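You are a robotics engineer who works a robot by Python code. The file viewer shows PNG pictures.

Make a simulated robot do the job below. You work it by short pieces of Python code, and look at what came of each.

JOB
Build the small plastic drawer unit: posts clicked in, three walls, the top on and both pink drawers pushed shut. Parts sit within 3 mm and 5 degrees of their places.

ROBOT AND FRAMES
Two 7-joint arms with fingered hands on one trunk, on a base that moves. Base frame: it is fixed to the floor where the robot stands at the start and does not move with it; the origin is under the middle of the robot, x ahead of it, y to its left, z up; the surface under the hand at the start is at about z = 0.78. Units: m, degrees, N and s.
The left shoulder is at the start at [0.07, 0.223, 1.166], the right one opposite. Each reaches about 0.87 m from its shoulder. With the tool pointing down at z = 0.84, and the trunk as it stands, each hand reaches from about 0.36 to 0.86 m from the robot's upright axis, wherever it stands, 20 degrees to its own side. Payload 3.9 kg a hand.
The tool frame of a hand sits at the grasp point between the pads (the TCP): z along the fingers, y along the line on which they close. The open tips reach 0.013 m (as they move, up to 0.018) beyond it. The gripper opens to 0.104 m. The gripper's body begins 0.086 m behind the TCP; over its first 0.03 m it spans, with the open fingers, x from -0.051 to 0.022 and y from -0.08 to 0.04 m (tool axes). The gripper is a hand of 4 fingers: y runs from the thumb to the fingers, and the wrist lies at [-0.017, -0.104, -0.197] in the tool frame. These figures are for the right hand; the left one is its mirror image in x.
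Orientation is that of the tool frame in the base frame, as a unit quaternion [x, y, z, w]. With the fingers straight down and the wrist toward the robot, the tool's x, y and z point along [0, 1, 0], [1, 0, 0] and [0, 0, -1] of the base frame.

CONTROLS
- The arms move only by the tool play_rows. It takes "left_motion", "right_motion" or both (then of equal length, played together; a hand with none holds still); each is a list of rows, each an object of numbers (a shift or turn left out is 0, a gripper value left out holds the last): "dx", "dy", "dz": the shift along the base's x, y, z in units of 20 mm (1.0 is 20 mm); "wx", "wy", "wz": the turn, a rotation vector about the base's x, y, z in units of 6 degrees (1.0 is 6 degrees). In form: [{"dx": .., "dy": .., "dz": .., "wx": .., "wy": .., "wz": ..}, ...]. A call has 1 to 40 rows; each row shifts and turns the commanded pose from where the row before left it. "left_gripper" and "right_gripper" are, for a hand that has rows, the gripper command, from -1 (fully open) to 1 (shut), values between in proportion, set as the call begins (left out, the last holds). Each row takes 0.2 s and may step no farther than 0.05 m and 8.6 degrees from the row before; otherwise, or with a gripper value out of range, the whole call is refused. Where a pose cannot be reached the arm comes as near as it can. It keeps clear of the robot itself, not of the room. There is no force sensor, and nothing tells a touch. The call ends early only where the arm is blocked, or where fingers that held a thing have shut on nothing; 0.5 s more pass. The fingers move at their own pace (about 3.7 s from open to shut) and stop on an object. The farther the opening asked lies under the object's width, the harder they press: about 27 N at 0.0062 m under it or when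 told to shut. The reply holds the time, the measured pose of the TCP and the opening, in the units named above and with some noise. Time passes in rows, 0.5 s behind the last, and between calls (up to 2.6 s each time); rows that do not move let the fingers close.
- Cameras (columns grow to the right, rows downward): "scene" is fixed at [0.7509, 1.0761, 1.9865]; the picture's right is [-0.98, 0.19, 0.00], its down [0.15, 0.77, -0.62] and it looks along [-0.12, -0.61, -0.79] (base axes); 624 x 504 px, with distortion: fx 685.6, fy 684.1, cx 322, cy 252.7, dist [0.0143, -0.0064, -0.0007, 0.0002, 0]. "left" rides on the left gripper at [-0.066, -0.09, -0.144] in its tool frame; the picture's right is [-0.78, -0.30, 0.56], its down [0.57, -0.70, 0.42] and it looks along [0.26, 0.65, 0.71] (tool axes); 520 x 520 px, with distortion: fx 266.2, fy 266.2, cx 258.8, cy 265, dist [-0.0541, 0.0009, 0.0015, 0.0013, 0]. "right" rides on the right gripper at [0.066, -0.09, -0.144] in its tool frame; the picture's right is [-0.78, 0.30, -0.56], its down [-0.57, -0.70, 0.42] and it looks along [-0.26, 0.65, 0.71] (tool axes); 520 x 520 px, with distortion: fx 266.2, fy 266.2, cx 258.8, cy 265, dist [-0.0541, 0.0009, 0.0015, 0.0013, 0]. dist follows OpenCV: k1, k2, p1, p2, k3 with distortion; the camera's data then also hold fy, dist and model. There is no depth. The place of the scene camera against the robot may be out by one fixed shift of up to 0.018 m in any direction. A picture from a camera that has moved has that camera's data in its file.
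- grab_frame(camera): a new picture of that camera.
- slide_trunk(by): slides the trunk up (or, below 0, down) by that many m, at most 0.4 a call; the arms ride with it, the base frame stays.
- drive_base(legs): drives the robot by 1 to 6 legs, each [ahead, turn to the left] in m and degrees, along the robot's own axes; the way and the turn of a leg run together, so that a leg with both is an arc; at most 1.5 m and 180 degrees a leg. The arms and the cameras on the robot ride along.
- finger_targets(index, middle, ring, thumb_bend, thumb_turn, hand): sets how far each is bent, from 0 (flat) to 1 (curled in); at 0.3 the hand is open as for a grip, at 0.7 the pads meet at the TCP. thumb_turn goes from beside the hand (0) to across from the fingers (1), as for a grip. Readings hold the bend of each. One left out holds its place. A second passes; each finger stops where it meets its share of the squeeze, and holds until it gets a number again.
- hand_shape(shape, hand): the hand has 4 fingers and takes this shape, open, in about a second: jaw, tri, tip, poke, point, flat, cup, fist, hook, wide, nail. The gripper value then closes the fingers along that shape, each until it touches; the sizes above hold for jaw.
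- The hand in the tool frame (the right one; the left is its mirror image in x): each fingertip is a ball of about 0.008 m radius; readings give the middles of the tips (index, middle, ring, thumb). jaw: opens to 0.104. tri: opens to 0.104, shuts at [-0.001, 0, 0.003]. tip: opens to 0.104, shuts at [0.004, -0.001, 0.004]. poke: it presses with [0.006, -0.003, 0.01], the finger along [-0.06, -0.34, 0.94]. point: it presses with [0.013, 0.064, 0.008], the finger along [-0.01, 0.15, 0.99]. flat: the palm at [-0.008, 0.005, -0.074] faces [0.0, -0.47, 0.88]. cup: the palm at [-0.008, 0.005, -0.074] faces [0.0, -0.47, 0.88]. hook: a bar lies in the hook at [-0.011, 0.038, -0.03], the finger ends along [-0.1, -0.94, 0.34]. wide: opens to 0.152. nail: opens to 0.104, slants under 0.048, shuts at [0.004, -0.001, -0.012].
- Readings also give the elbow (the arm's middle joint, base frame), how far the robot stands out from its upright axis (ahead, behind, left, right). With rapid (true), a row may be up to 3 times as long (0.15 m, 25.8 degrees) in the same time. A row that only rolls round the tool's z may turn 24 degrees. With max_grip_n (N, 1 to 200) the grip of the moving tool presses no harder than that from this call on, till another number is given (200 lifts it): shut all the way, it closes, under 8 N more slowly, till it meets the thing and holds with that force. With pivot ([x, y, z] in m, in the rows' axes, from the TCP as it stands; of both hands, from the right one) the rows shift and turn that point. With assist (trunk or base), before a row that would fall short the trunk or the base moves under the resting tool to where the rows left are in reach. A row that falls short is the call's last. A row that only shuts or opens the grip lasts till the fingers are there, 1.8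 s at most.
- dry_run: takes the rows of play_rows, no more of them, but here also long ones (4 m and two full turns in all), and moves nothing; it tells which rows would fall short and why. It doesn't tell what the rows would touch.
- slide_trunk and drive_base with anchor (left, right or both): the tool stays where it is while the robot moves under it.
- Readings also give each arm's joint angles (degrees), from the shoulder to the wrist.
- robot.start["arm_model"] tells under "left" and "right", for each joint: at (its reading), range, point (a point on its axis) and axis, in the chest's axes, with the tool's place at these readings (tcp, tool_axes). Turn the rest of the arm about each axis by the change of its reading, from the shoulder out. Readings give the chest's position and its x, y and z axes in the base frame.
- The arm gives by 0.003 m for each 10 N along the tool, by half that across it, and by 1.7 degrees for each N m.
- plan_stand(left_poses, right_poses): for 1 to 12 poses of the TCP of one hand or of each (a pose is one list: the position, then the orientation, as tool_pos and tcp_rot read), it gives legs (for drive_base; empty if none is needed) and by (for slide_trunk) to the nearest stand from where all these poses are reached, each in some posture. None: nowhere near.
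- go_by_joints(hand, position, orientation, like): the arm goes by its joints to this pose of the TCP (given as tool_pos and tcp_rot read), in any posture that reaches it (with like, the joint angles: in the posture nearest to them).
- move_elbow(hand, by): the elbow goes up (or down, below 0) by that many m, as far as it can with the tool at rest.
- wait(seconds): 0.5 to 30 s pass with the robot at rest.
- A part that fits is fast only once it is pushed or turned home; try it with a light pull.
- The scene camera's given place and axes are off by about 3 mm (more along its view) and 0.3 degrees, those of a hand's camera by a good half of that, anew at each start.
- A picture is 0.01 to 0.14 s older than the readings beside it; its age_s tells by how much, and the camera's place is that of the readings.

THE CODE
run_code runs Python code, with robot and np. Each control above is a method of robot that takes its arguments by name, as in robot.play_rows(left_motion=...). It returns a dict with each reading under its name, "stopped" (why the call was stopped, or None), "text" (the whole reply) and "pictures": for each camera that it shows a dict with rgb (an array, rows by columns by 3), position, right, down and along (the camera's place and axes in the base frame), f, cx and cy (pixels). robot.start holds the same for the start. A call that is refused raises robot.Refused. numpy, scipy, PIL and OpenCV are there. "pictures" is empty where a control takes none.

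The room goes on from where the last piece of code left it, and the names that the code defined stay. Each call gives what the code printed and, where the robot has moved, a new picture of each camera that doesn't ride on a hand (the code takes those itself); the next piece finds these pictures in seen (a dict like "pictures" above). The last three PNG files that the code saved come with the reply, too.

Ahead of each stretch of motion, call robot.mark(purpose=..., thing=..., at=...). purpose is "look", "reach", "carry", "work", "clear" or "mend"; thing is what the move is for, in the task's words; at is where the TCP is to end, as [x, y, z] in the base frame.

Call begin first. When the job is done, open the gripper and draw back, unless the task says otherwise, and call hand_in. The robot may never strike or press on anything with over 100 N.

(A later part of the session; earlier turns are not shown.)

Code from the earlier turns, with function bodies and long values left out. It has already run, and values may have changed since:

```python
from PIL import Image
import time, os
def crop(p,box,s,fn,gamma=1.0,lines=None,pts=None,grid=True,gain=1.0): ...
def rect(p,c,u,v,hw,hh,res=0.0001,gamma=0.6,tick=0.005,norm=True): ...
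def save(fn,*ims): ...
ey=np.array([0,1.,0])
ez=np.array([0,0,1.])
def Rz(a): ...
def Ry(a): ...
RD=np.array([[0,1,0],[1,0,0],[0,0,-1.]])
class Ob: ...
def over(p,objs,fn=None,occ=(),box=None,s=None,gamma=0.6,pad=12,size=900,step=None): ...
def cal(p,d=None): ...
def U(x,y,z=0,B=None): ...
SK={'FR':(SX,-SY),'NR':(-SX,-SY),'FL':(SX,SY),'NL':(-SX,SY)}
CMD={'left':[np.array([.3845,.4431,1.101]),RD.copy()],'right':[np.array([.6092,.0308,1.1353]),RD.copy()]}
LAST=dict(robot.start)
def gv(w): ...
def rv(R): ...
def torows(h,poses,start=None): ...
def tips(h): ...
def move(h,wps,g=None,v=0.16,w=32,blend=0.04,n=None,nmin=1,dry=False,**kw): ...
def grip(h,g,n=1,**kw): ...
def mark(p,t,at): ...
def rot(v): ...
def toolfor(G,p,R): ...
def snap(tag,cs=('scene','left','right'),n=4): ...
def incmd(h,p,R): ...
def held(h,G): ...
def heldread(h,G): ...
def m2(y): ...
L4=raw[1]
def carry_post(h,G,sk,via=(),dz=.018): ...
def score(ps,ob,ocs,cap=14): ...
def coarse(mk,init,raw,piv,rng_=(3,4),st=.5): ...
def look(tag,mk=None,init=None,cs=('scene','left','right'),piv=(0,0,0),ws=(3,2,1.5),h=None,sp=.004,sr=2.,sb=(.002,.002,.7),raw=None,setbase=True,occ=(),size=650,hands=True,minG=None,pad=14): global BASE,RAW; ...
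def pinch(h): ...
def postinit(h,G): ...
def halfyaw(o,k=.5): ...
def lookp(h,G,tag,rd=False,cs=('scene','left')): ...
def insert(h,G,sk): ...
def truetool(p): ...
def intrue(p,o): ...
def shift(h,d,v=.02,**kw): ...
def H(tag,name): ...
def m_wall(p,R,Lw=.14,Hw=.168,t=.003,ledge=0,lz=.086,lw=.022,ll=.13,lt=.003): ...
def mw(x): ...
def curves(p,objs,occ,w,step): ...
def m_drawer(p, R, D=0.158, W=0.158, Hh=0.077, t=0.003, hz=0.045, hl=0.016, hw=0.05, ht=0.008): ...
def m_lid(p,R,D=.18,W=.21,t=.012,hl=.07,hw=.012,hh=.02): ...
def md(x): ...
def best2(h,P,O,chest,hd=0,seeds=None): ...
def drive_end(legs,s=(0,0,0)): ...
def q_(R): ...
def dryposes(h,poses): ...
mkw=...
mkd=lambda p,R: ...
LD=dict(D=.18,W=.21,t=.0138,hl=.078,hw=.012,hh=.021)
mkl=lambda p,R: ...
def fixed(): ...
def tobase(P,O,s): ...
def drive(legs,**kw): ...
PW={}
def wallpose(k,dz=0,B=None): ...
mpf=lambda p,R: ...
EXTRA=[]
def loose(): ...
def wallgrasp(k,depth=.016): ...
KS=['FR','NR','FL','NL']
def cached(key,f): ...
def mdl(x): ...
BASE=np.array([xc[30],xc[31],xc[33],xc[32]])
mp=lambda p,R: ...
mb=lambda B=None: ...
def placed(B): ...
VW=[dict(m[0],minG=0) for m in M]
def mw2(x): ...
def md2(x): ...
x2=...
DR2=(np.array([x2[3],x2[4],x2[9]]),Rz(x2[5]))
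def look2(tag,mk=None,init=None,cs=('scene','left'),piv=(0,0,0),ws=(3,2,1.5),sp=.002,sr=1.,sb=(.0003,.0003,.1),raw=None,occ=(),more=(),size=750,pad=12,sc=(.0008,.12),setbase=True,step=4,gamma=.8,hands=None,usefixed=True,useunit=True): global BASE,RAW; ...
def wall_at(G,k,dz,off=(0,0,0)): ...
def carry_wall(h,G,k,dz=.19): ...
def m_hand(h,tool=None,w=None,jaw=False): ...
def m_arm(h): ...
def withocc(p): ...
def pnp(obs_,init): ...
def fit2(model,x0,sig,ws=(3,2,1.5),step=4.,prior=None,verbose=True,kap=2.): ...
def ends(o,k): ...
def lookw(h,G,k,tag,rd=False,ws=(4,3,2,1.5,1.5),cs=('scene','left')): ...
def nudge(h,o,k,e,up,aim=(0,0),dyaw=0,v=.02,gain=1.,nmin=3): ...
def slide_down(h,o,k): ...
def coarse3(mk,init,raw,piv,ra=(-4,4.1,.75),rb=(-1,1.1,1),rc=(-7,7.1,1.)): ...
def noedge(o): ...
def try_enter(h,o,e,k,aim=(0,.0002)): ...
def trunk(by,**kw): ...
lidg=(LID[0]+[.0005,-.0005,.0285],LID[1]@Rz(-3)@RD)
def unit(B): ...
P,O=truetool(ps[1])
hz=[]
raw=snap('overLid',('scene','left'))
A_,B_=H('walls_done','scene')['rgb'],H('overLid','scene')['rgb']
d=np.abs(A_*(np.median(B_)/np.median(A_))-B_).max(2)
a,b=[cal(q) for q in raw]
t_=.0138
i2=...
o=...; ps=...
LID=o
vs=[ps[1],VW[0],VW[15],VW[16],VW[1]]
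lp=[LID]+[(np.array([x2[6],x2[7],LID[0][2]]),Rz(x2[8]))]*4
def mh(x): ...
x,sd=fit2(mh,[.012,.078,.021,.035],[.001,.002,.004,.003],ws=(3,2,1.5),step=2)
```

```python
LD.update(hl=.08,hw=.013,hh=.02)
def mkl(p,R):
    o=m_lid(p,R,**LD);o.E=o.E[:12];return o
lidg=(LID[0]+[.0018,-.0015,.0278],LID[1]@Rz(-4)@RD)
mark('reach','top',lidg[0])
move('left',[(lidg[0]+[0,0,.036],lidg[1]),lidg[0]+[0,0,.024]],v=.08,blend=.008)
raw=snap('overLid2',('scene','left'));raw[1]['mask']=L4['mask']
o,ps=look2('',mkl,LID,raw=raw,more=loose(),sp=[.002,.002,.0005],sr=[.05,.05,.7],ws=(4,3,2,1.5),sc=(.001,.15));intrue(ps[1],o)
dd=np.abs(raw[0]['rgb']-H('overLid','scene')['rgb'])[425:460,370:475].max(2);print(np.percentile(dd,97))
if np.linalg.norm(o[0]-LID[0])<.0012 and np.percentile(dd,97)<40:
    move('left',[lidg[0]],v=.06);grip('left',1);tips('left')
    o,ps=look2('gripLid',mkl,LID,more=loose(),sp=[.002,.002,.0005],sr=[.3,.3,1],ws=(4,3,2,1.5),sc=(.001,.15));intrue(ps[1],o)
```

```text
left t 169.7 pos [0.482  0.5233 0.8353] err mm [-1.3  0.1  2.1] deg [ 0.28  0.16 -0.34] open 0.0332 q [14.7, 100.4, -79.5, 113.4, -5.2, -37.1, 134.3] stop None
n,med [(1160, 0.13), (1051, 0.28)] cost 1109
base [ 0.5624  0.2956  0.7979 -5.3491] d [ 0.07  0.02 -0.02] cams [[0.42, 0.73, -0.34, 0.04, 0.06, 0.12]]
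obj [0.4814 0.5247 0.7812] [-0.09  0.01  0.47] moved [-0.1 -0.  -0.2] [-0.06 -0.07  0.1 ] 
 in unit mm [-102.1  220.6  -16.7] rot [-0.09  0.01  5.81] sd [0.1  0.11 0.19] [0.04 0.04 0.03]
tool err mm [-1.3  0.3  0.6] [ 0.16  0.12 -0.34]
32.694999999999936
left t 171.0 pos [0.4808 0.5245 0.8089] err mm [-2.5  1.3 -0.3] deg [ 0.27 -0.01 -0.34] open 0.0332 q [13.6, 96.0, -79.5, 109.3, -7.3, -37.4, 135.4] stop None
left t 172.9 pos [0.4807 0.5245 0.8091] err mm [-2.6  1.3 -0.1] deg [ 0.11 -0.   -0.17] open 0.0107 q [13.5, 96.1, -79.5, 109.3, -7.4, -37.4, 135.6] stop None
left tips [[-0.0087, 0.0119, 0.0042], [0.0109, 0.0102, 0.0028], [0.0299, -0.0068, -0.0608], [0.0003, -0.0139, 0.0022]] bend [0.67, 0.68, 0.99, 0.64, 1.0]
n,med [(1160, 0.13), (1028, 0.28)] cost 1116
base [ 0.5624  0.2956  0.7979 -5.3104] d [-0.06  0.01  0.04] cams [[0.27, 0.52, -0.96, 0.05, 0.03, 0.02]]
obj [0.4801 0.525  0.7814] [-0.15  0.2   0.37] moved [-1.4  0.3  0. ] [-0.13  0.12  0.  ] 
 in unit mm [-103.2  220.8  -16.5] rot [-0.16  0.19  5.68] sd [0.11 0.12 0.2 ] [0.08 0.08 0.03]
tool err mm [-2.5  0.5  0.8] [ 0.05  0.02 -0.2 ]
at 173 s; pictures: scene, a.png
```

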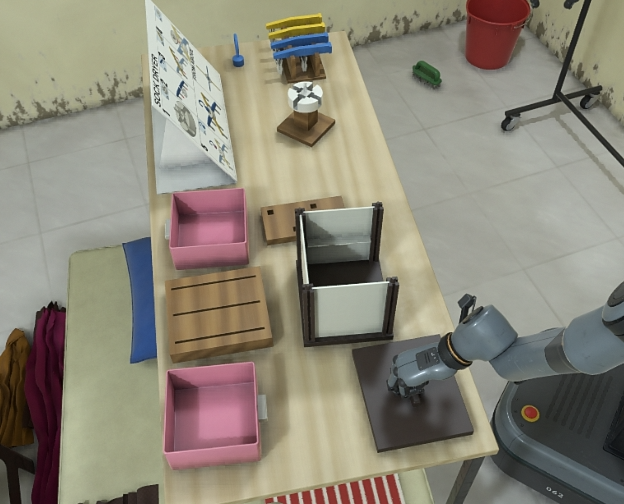

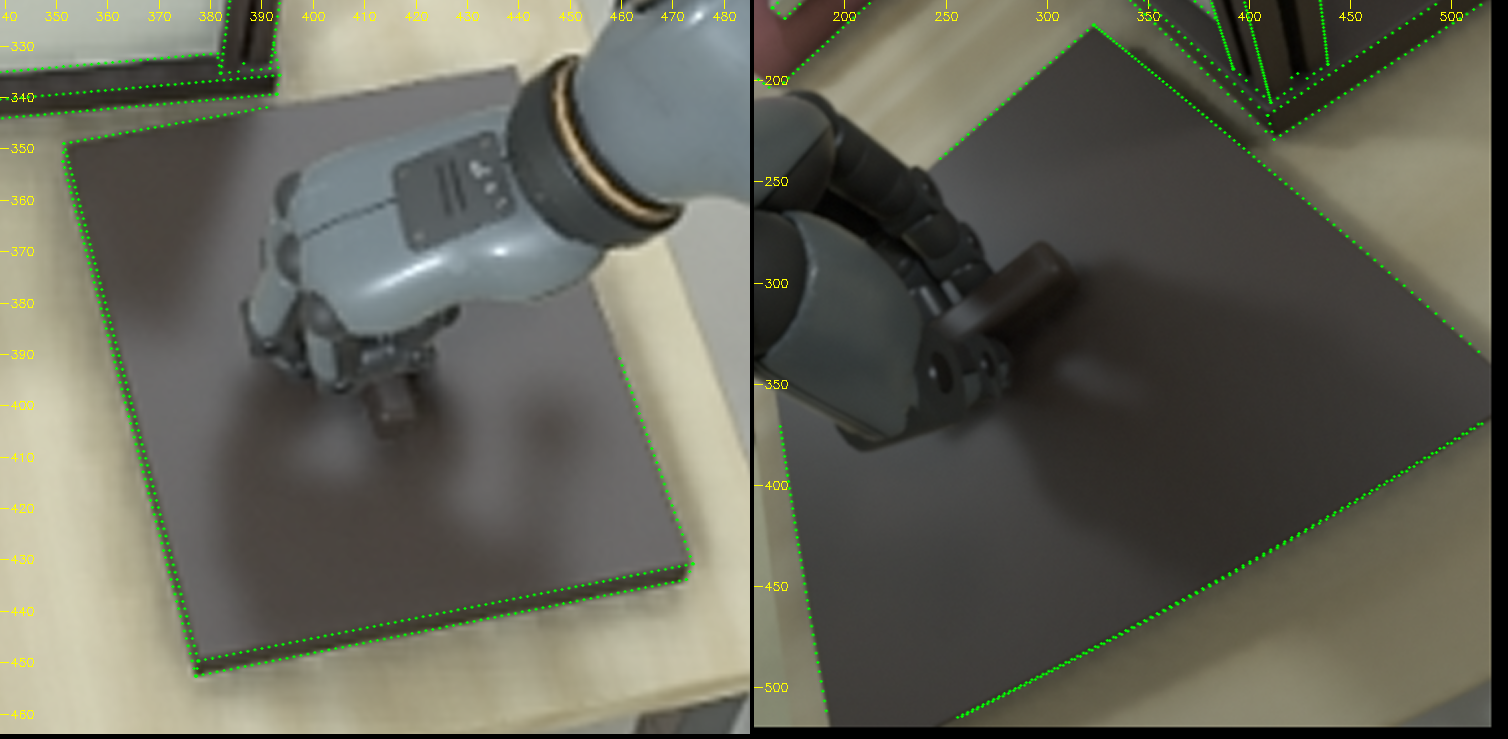

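```python
CMD['left'][0]=CMD['left'][0]+[-.0016,.0006,.0003]
G=incmd('left',*o)
def lid_at(G,dz,off=(0,0)): return toolfor(G,U(*off,.1704+dz),Rz(BASE[3]))
c=CMD['left'][0];tp,tR=lid_at(G,.024)
mark('carry','top',lid_at(G,0)[0])
wp=[c+[0,.004,.03],(np.r_[c[0],c[1]+.014,tp[2]+.03],tR),tp+[0,0,.025],tp]
move('left',wp,v=.15,blend=[.02,.035,.03],dry=True)
move('left',wp,v=.15,blend=[.02,.035,.03]);tips('left')
raw=snap('overTop',('scene','left'))
def lookl(G,raw=None,rd=False,ws=(4,3,2,1.5,1.5),init=None):
    o,ps=look2('top',mkl,init or (heldread if rd else held)('left',G),raw=raw,more=loose(),piv=(0,0,.024),sp=.0015,sr=1.,ws=ws,sc=(.0008,.12),step=3)
    e=np.array([Rz(-BASE[3])@(o[0]+o[1]@[*SK[k],0]-U(*SK[k],.1704)) for k in KS]);print(dict(zip(KS,(e*1000).round(1).tolist())));return o,ps,e
init=coarse3(mkl,held('left',G),raw,(0,0,.024),(-3,3.1,1),(-3,3.1,1),(-4,4.1,1))
o,ps,e=lookl(G,raw,ws=(6,4,3,2,1.5),init=init)
```

```text
19 every row is in reach
left fingertips at the last pose, as now bent (base frame): [[0.575, 0.284, 1.016], [0.577, 0.303, 1.017], [0.562, 0.325, 1.08], [0.55, 0.297, 1.018]]
left t 177.2 pos [0.5641 0.2953 1.019 ] err mm [ 0.3  1.1 -1.4] deg [ 0.04  0.12 -0.18] open 0.0098 q [-59.3, 143.8, 27.7, 107.4, 58.5, -36.8, 108.6] stop None
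left tips [[-0.0087, 0.0119, 0.0042], [0.011, 0.011, 0.0038], [0.03, -0.0043, -0.0635], [0.0003, -0.0139, 0.0022]] bend [0.67, 0.68, 1.0, 0.64, 1.0]
coarse [(332, [2.0, 0.0, 0.0]), (330, [1.0, 1.0, -1.0]), (325, [3.0, 0.0, 0.0])]
n,med [(1245, 0.24), (938, 0.15)] cost 984
base [ 0.5625  0.2957  0.7979 -5.2722] d [0.16 0.12 0.04] cams [[0.03, -0.67, 1.29, -0.26, 0.07, -0.05]]
obj [0.5628 0.2976 0.9902] [ 1.19  1.03 -4.81] moved [ 0.7  1.5 -2.1] [-0.86  1.09  0.48] 
 in unit mm [  0.1   1.9 192.3] rot [1.14 1.08 0.47] sd [0.11 0.17 0.23] [0.08 0.08 0.04]
{'FR': [0.8, 2.5, 18.6], 'NR': [0.8, 1.3, 21.5], 'FL': [-0.7, 2.5, 22.3], 'NL': [-0.6, 1.2, 25.2]}
at 177 s; pictures: scene, a.png
```

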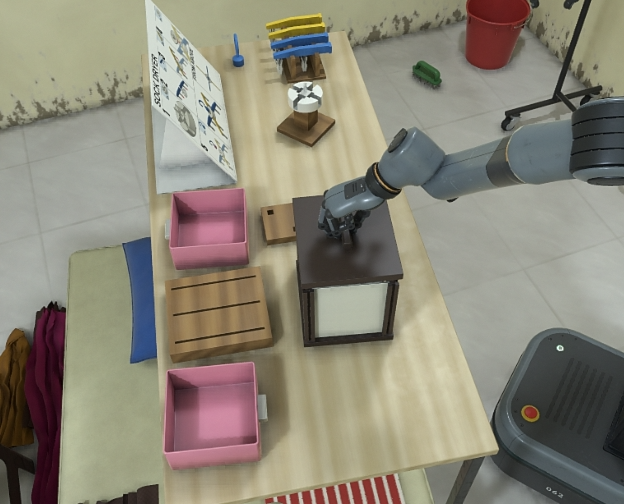

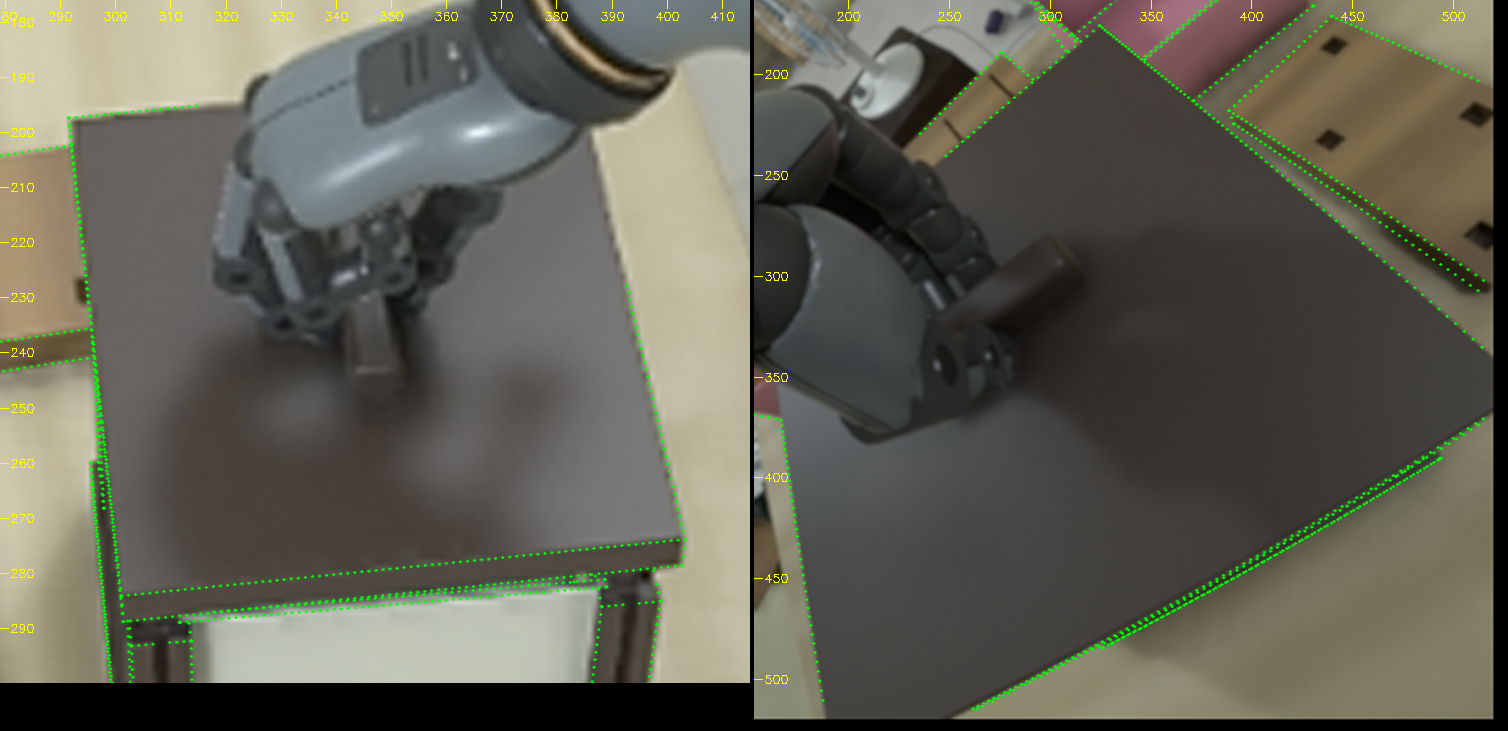

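```python
G=incmd('left',*o)
dryposes('left',[lid_at(G,.013),lid_at(G,-.01)])
move('left',[lid_at(G,.019),lid_at(G,.013)],v=.025,w=6,blend=.002)
o,ps,e=lookl(G)
if np.abs(e[:,:2]).max()<.002:
    G=incmd('left',*o);d=-e.mean(0)
    move('left',[lid_at(G,.011),lid_at(G,.001)],v=.02,w=6,blend=.001)
    o,ps,e=lookl(G,rd=True)
```

```text
every row is in reach
left t 178.6 pos [0.5633 0.293  1.0123] err mm [0.3 0.  0.7] deg [ 0.15  0.13 -0.2 ] open 0.0098 q [-61.4, 143.5, 28.2, 107.3, 53.2, -35.9, 112.8] stop None
n,med [(1214, 0.18), (987, 0.13)] cost 997
base [ 0.5625  0.2957  0.7979 -5.3   ] d [-0.05 -0.03 -0.03] cams [[0.17, -1.94, 0.74, -0.28, 0.08, 0.13]]
obj [0.5628 0.2938 0.9832] [ 0.17  0.14 -5.41] moved [ 0.6 -2.   1.9] [ 0.16  0.15 -0.14] 
 in unit mm [  0.5  -1.9 185.3] rot [ 0.16  0.15 -0.11] sd [0.1  0.15 0.2 ] [0.08 0.08 0.04]
{'FR': [0.4, -2.0, 14.4], 'NR': [0.4, -1.7, 14.8], 'FL': [0.7, -2.0, 15.0], 'NL': [0.7, -1.7, 15.4]}
at 179 s; pictures: scene, a.png
```

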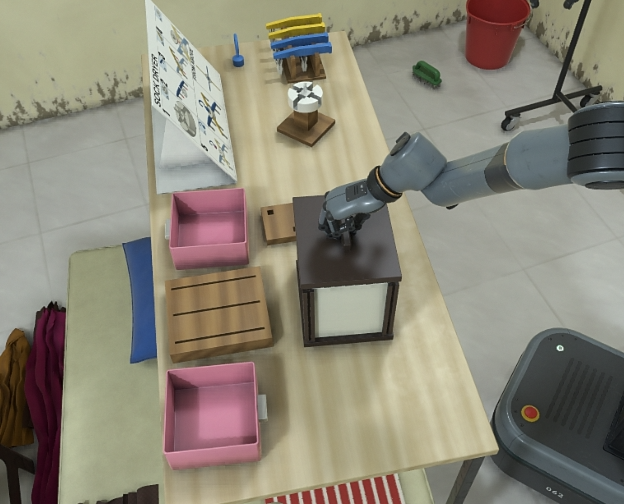

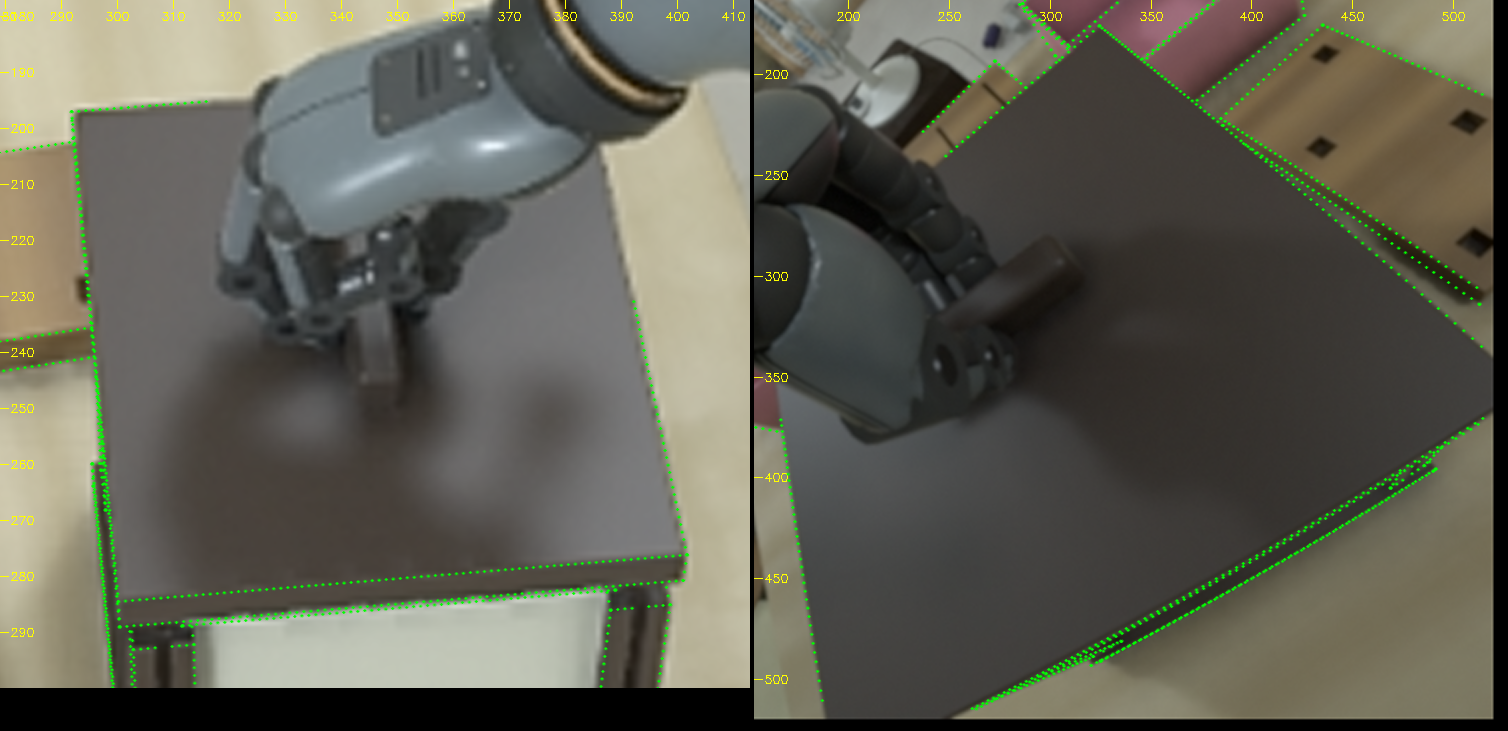

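```python
G=incmd('left',o[0]+[-.0001,.0005,-.0007],Rz(BASE[3]))
move('left',[lid_at(G,.012),lid_at(G,0)],v=.02,w=6,blend=.001)
o,ps,e=lookl(G,rd=True)
```

```text
left t 180.0 pos [0.563  0.2949 0.9985] err mm [0.3 0.5 1.1] deg [ 0.06  0.05 -0.13] open 0.0105 q [-63.9, 144.3, 28.6, 106.3, 50.4, -35.1, 115.6] stop None
n,med [(1194, 0.13), (1002, 0.23)] cost 1033
base [ 0.5624  0.2958  0.7979 -5.2863] d [-0.03  0.07  0.01] cams [[0.28, -1.83, 0.0, -0.15, 0.05, -0.01]]
obj [0.5621 0.2949 0.9704] [-0.18  0.14 -5.24] moved [-0.5 -1.3  1. ] [-0.24  0.08  0.18] 
 in unit mm [ -0.3  -0.9 172.5] rot [-0.18  0.13  0.04] sd [0.11 0.14 0.22] [0.07 0.08 0.04]
{'FR': [-0.2, -0.8, 2.2], 'NR': [-0.2, -1.0, 2.6], 'FL': [-0.3, -0.8, 1.6], 'NL': [-0.3, -1.0, 2.0]}
at 180 s; pictures: scene, a.png
```

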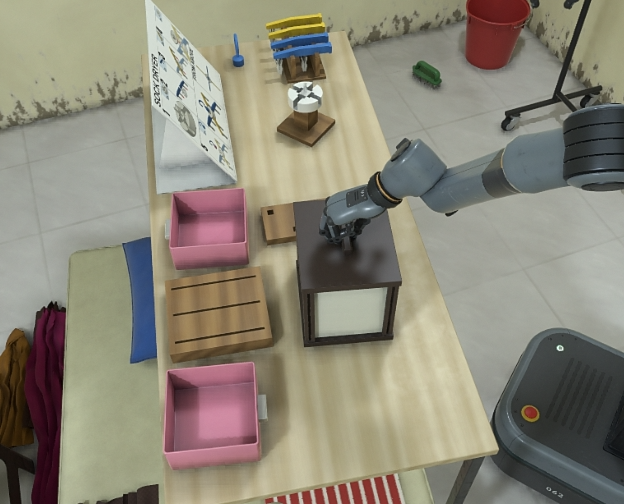

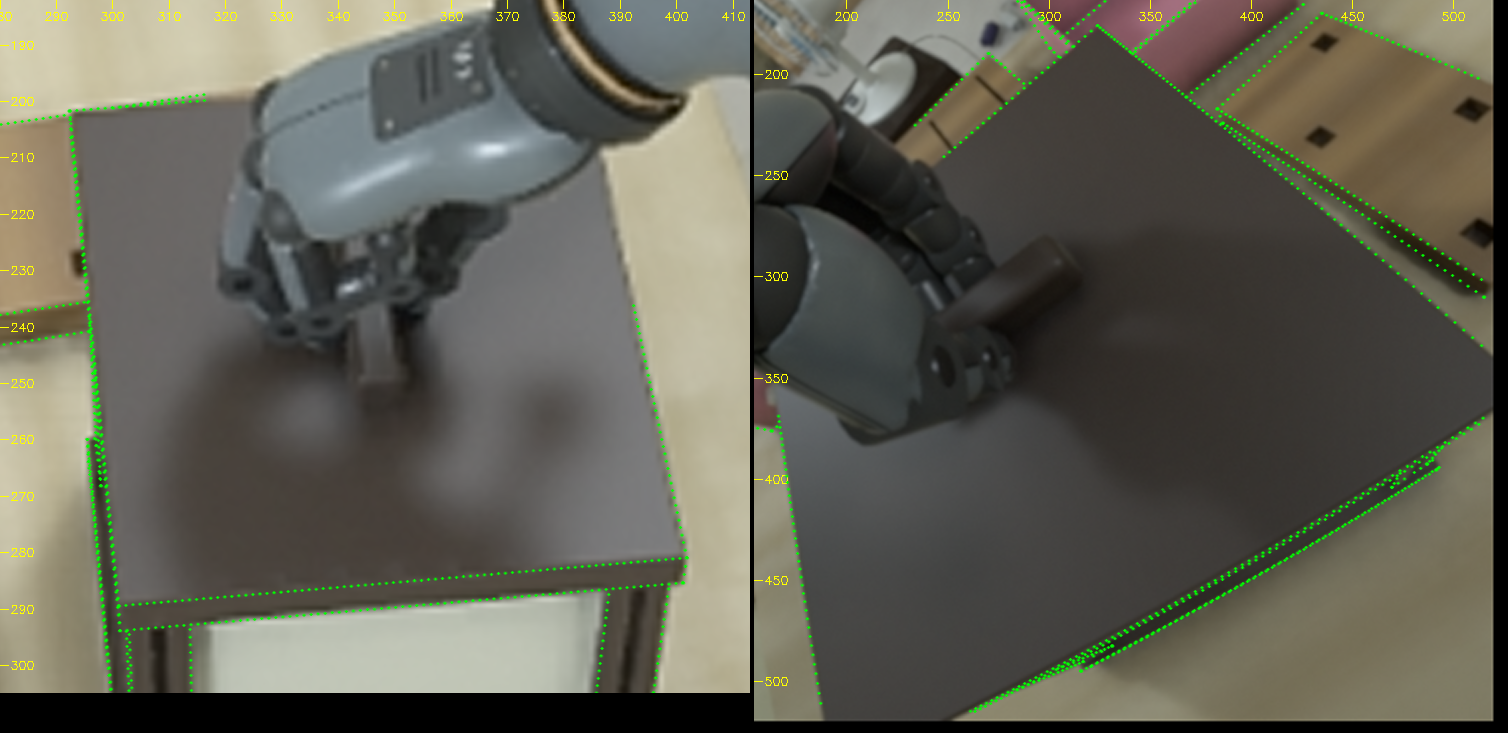

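```python
mark('work','top',lid_at(G,0)[0])
dryposes('left',[lid_at(G,-.0095)])
move('left',[lid_at(G,-.0095)],v=.02)
o,ps,e=lookl(G,init=(U(0,0,.171),Rz(BASE[3])));tips('left');Spress=RAW[0]
```

```text
every row is in reach
left t 181.3 pos [0.5635 0.2946 0.9986] err mm [ 0.8  0.1 10.7] deg [ 0.03 -0.27 -0.14] open 0.0103 q [-64.7, 144.5, 28.8, 105.7, 49.6, -34.8, 116.4] stop None
n,med [(1193, 0.13), (1009, 0.13)] cost 1027
base [ 0.5624  0.2957  0.7979 -5.2925] d [-0.04 -0.02 -0.01] cams [[0.91, -0.69, 0.3, -0.05, 0.06, -0.08]]
obj [0.5621 0.2949 0.9705] [-0.2   0.14 -5.24] moved [-0.2 -0.8  1.6] [-0.21  0.13  0.05] 
 in unit mm [ -0.2  -0.9 172.6] rot [-0.21  0.13  0.06] sd [0.1  0.14 0.21] [0.07 0.08 0.04]
{'FR': [-0.1, -0.8, 2.3], 'NR': [-0.1, -0.9, 2.7], 'FL': [-0.3, -0.8, 1.7], 'NL': [-0.3, -0.9, 2.0]}
left tips [[-0.0087, 0.0119, 0.0042], [0.0105, 0.011, 0.0035], [0.03, -0.0043, -0.0635], [0.0003, -0.0139, 0.0022]] bend [0.67, 0.68, 1.0, 0.64, 1.0]
at 181 s; pictures: scene, a.png
```

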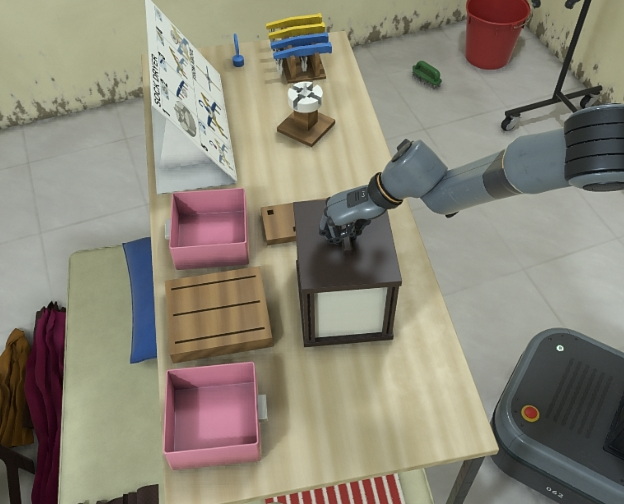

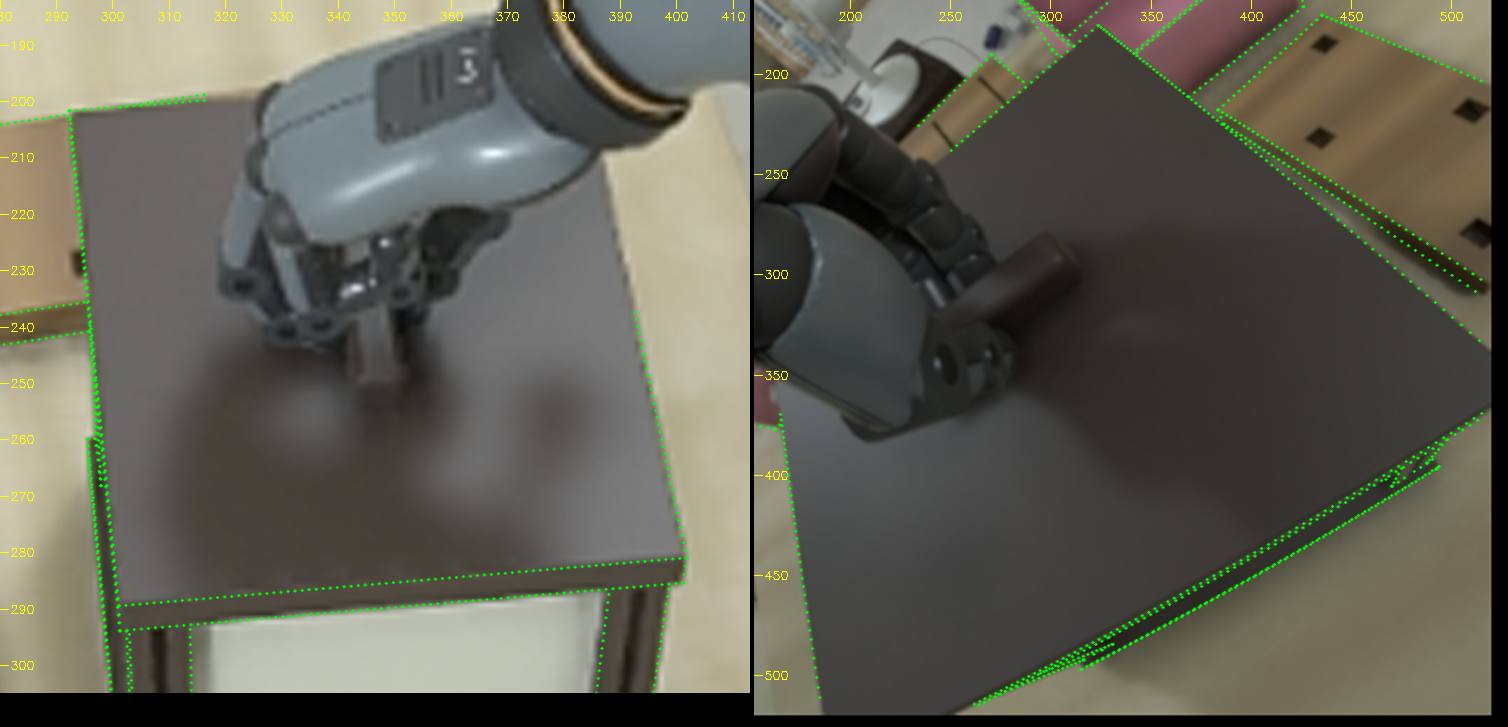

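```python
move('left',[lid_at(G,.0058)],v=.03)
raw=snap('topPull',('scene','left'),6);S_=cal(raw[0]);S_['minG']=8;oc=withocc(S_)
def rise(S_,objs_fn,occ):
    x,sd=fit2(lambda x:[(S_,objs_fn(x),occ)],np.zeros(2),[.001,.004],ws=(3,2,1.5),step=2,verbose=False);return (x*1000).round(2)
for nm,pic in (('pressed',cal(Spress)),('pulled',S_)):
    print(nm,'top dx,dz',rise(pic,lambda x:[mkl(o[0]+[x[0],0,x[1]],o[1])],oc),'unit',rise(pic,lambda x:unit(BASE+[x[0],0,x[1],0]),oc+[mkl(*o)]))
save('a.png',crop(Spress,(285,260,410,355),6,None,.7),crop(raw[0],(285,260,410,355),6,None,.7));tips('left')
```

```text
left t 183.2 pos [0.5629 0.2942 1.0028] err mm [ 0.3 -0.2 -0.4] deg [ 0.07  0.21 -0.05] open 0.0102 q [-62.9, 143.9, 28.4, 106.8, 51.5, -35.4, 114.5] stop None
pressed top dx,dz [0.06 0.07] unit [ 0.25 -0.03]
pulled top dx,dz [0.04 2.19] unit [ 0.26 -0.04]
left tips [[-0.0087, 0.0119, 0.0042], [0.011, 0.011, 0.0033], [0.03, -0.0043, -0.0635], [0.0003, -0.0139, 0.0022]] bend [0.67, 0.68, 1.0, 0.64, 1.0]
at 183 s; pictures: scene, a.png
```

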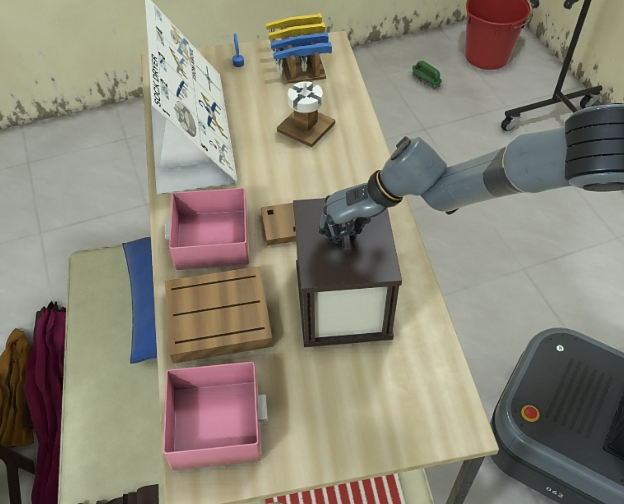

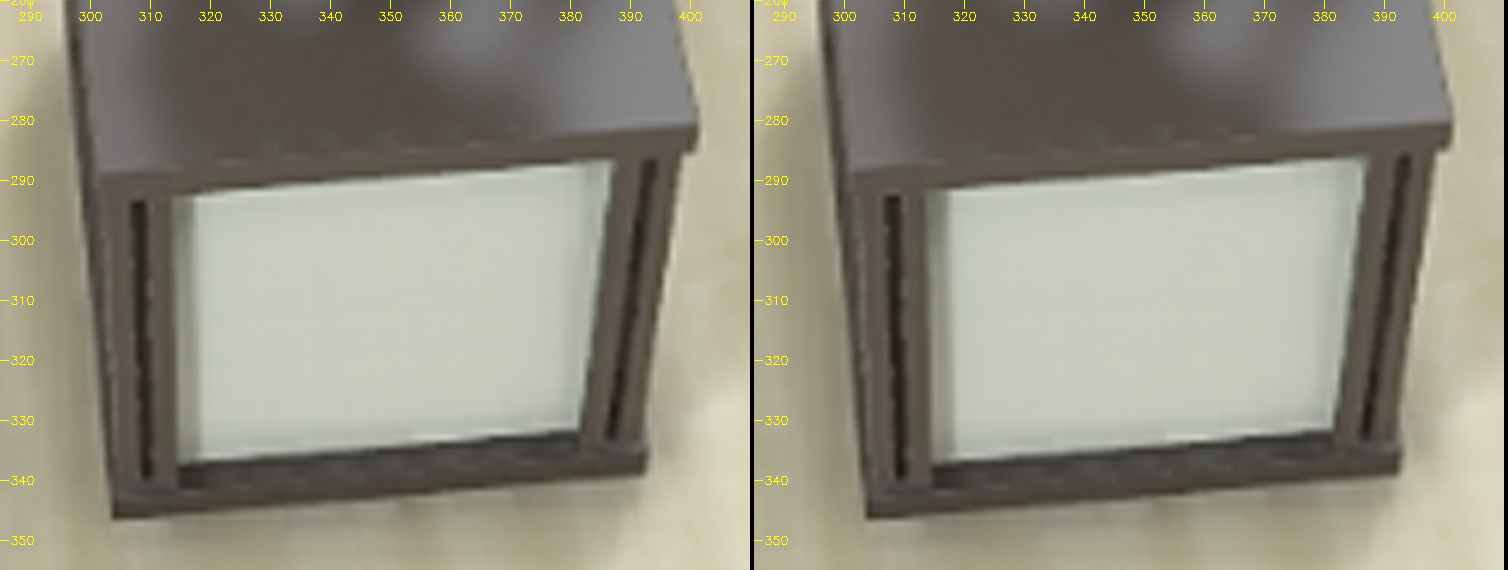

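```python
r=robot.dry_run(left_motion=torows('left',[lid_at(G,-.0165)]));print(r['text'].split('\n')[0])
if 'every row' in r['text']:
    move('left',[lid_at(G,-.0165)],v=.022)
    raw=snap('topPress2',('scene','left'),6);S_=cal(raw[0])
    print('top dx,dz',rise(S_,lambda x:[mkl(o[0]+[x[0],0,x[1]],o[1])],oc),'unit',rise(S_,lambda x:unit(BASE+[x[0],0,x[1],0]),oc+[mkl(*o)]));tips('left')
    save('a.png',crop(Spress,(285,190,410,355),6,None,.7),crop(raw[0],(285,190,410,355),6,None,.7))
```

```text
every row is in reach
left t 185.1 pos [0.5625 0.2931 0.9975] err mm [-0.1 -1.3 16.6] deg [-0.56 -0.46  0.02] open 0.0111 q [-64.5, 146.0, 27.6, 105.1, 49.1, -33.8, 118.2] stop None
top dx,dz [0.31 0.48] unit [ 0.25 -0.01]
left tips [[-0.008, 0.0129, 0.0037], [0.0106, 0.0105, 0.0026], [0.03, -0.0043, -0.0635], [0.0003, -0.0139, 0.0022]] bend [0.67, 0.68, 1.0, 0.64, 1.0]
at 185 s; pictures: scene, a.png
```

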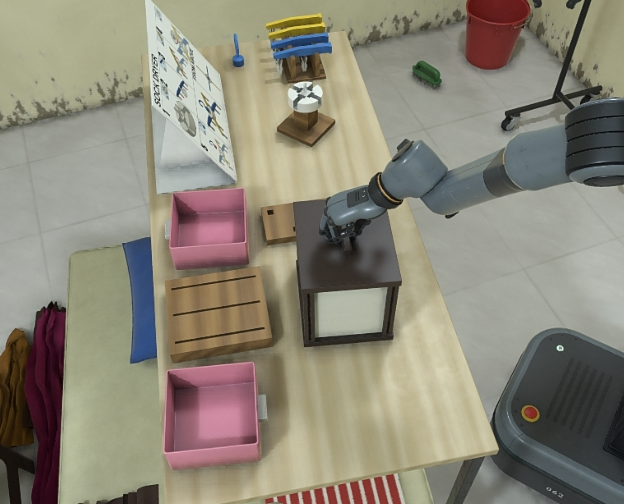

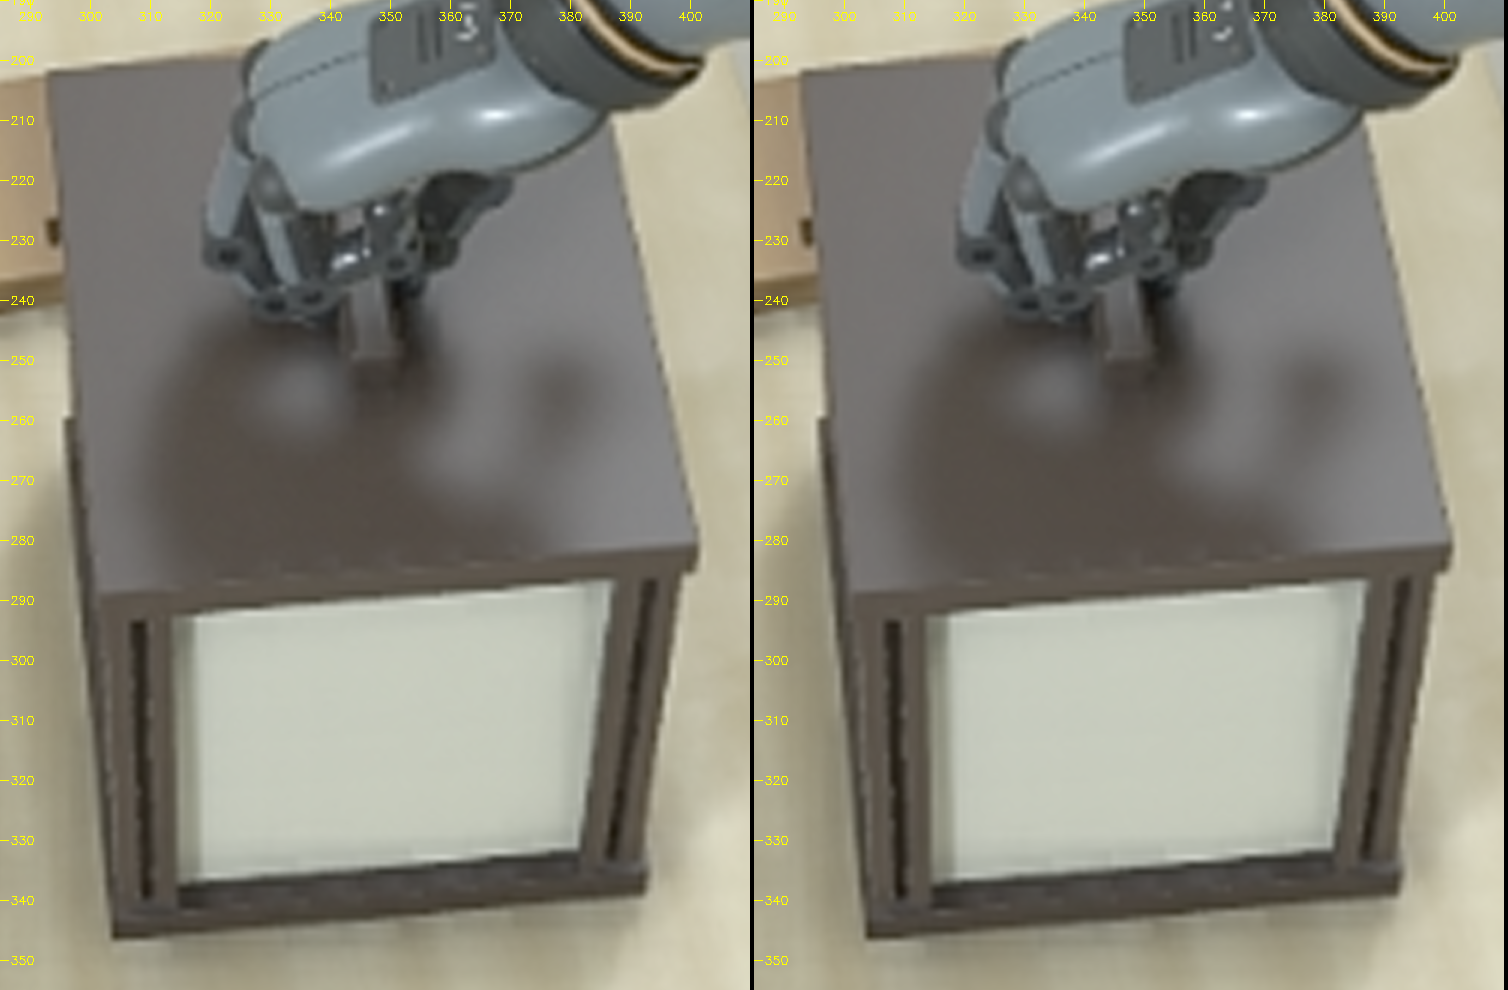

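```python
move('left',[lid_at(G,.0003)],v=.04)
c=CMD['left'][0].copy();mark('clear','top',c+[0,0,.05])
grip('left',gv(.045))
TOPZ=.1722
EXTRA=[lambda B:mkl(U(0,-.0008,TOPZ,B),Rz(B[3]))]
def dgrasp(D,pitch=8,yaw=-3,hz=.0452):
    O=D[1]@Rz(yaw)@Ry(-pitch)@RD;mid=D[0]+D[1]@[-.0866,0,hz+.0015];return mid-O@[0.0005,-.001,.003],O
g2=dgrasp(DR2);print(g2[0])
wp=[(c+[0,0,.03],CMD['left'][1]),c+[0.02,0.03,.06],(g2[0]+[-.03,0,.21],g2[1]),g2[0]+[0,0,.1],g2[0]+[0,0,.055]]
move('left',wp+[g2[0]],v=.18,dry=True)
s0=LAST['robot x, y, heading']
def dpose(x,z,y=0): return U(x,y,z),Rz(BASE[3])
for legs,tz in [([[-.12,0]],0),([[-.18,0]],0),([[-.15,15]],0),([[0,0]],.15),([[0,0]],.19)]:
    s=drive_end(legs,s0);print(legs,tz)
    f=lambda P,O:tobase(np.array(P)-[0,0,tz],O,s)
    dryposes('left',[(g2[0]+[-.03,0,.21],g2[1]),g2,(g2[0]+[0,0,.04],g2[1])]+[f(*dgrasp(dpose(*a))) for a in [(-.2,.03,.23),(-.2,.01),(-.04,.002),(-.2,.09),(-.04,.09)]])
```

```text
left t 186.4 pos [0.562  0.294  0.9985] err mm [-0.6 -0.4  0.8] deg [ 0.14  0.13 -0.05] open 0.0103 q [-63.0, 145.3, 27.1, 106.2, 50.4, -34.3, 116.7] stop None
left t 188.1 pos [0.5625 0.292  0.997 ] err mm [-0.1 -2.4 -0.7] deg [ 0.16  0.29 -0.21] open 0.0499 q [-63.2, 145.6, 27.1, 106.0, 50.7, -34.1, 116.6] stop None
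[0.7634 0.5254 0.8304]
17 left hand would fall short: row 11, 12, 13, 14, 15, 16, 17 (row 11: joint 1 at its end (1 is at the shoulder); short by 0.032 m and 0.0 degrees; another posture of the arm reaches the last pose; with assist the robot looks for a place from which the rows are in reach)
left fingertips at the last pose, as now bent (base frame): [[0.792, 0.511, 0.83], [0.795, 0.532, 0.83], [0.753, 0.557, 0.882], [0.726, 0.531, 0.822]]
[[-0.12, 0]] 0
left hand would fall short: row 2, 3, 4, 5, 6, 7, 8 (row 2: joint 1 at its end (1 is at the shoulder); short by 0.207 m and 0.0 degrees; another posture of the arm reaches the last pose; with assist the robot looks for a place from which the rows are in reach)
[[-0.18, 0]] 0
left hand would fall short: row 2, 3, 4, 5, 6, 7, 8 (row 2: joint 1 at its end (1 is at the shoulder); short by 0.207 m and 0.0 degrees; another posture of the arm reaches the last pose; with assist the robot looks for a place from which the rows are in reach)
[[-0.15, 15]] 0
left hand would fall short: row 2, 3, 4, 5, 6, 7, 8 (row 2: joint 1 at its end (1 is at the shoulder); short by 0.207 m and 0.0 degrees; another posture of the arm reaches the last pose; with assist the robot looks for a place from which the rows are in reach)
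[[0, 0]] 0.15
left hand would fall short: row 2, 3, 4, 5, 6, 7, 8 (row 2: joint 1 at its end (1 is at the shoulder); short by 0.207 m and 0.0 degrees; another posture of the arm reaches the last pose; with assist the robot looks for a place from which the rows are in reach)
[[0, 0]] 0.19
left hand would fall short: row 2, 3, 4, 5, 6, 7, 8 (row 2: joint 1 at its end (1 is at the shoulder); short by 0.207 m and 0.0 degrees; another posture of the arm reaches the last pose; with assist the robot looks for a place from which the rows are in reach)
at 188 s; pictures: scene
```

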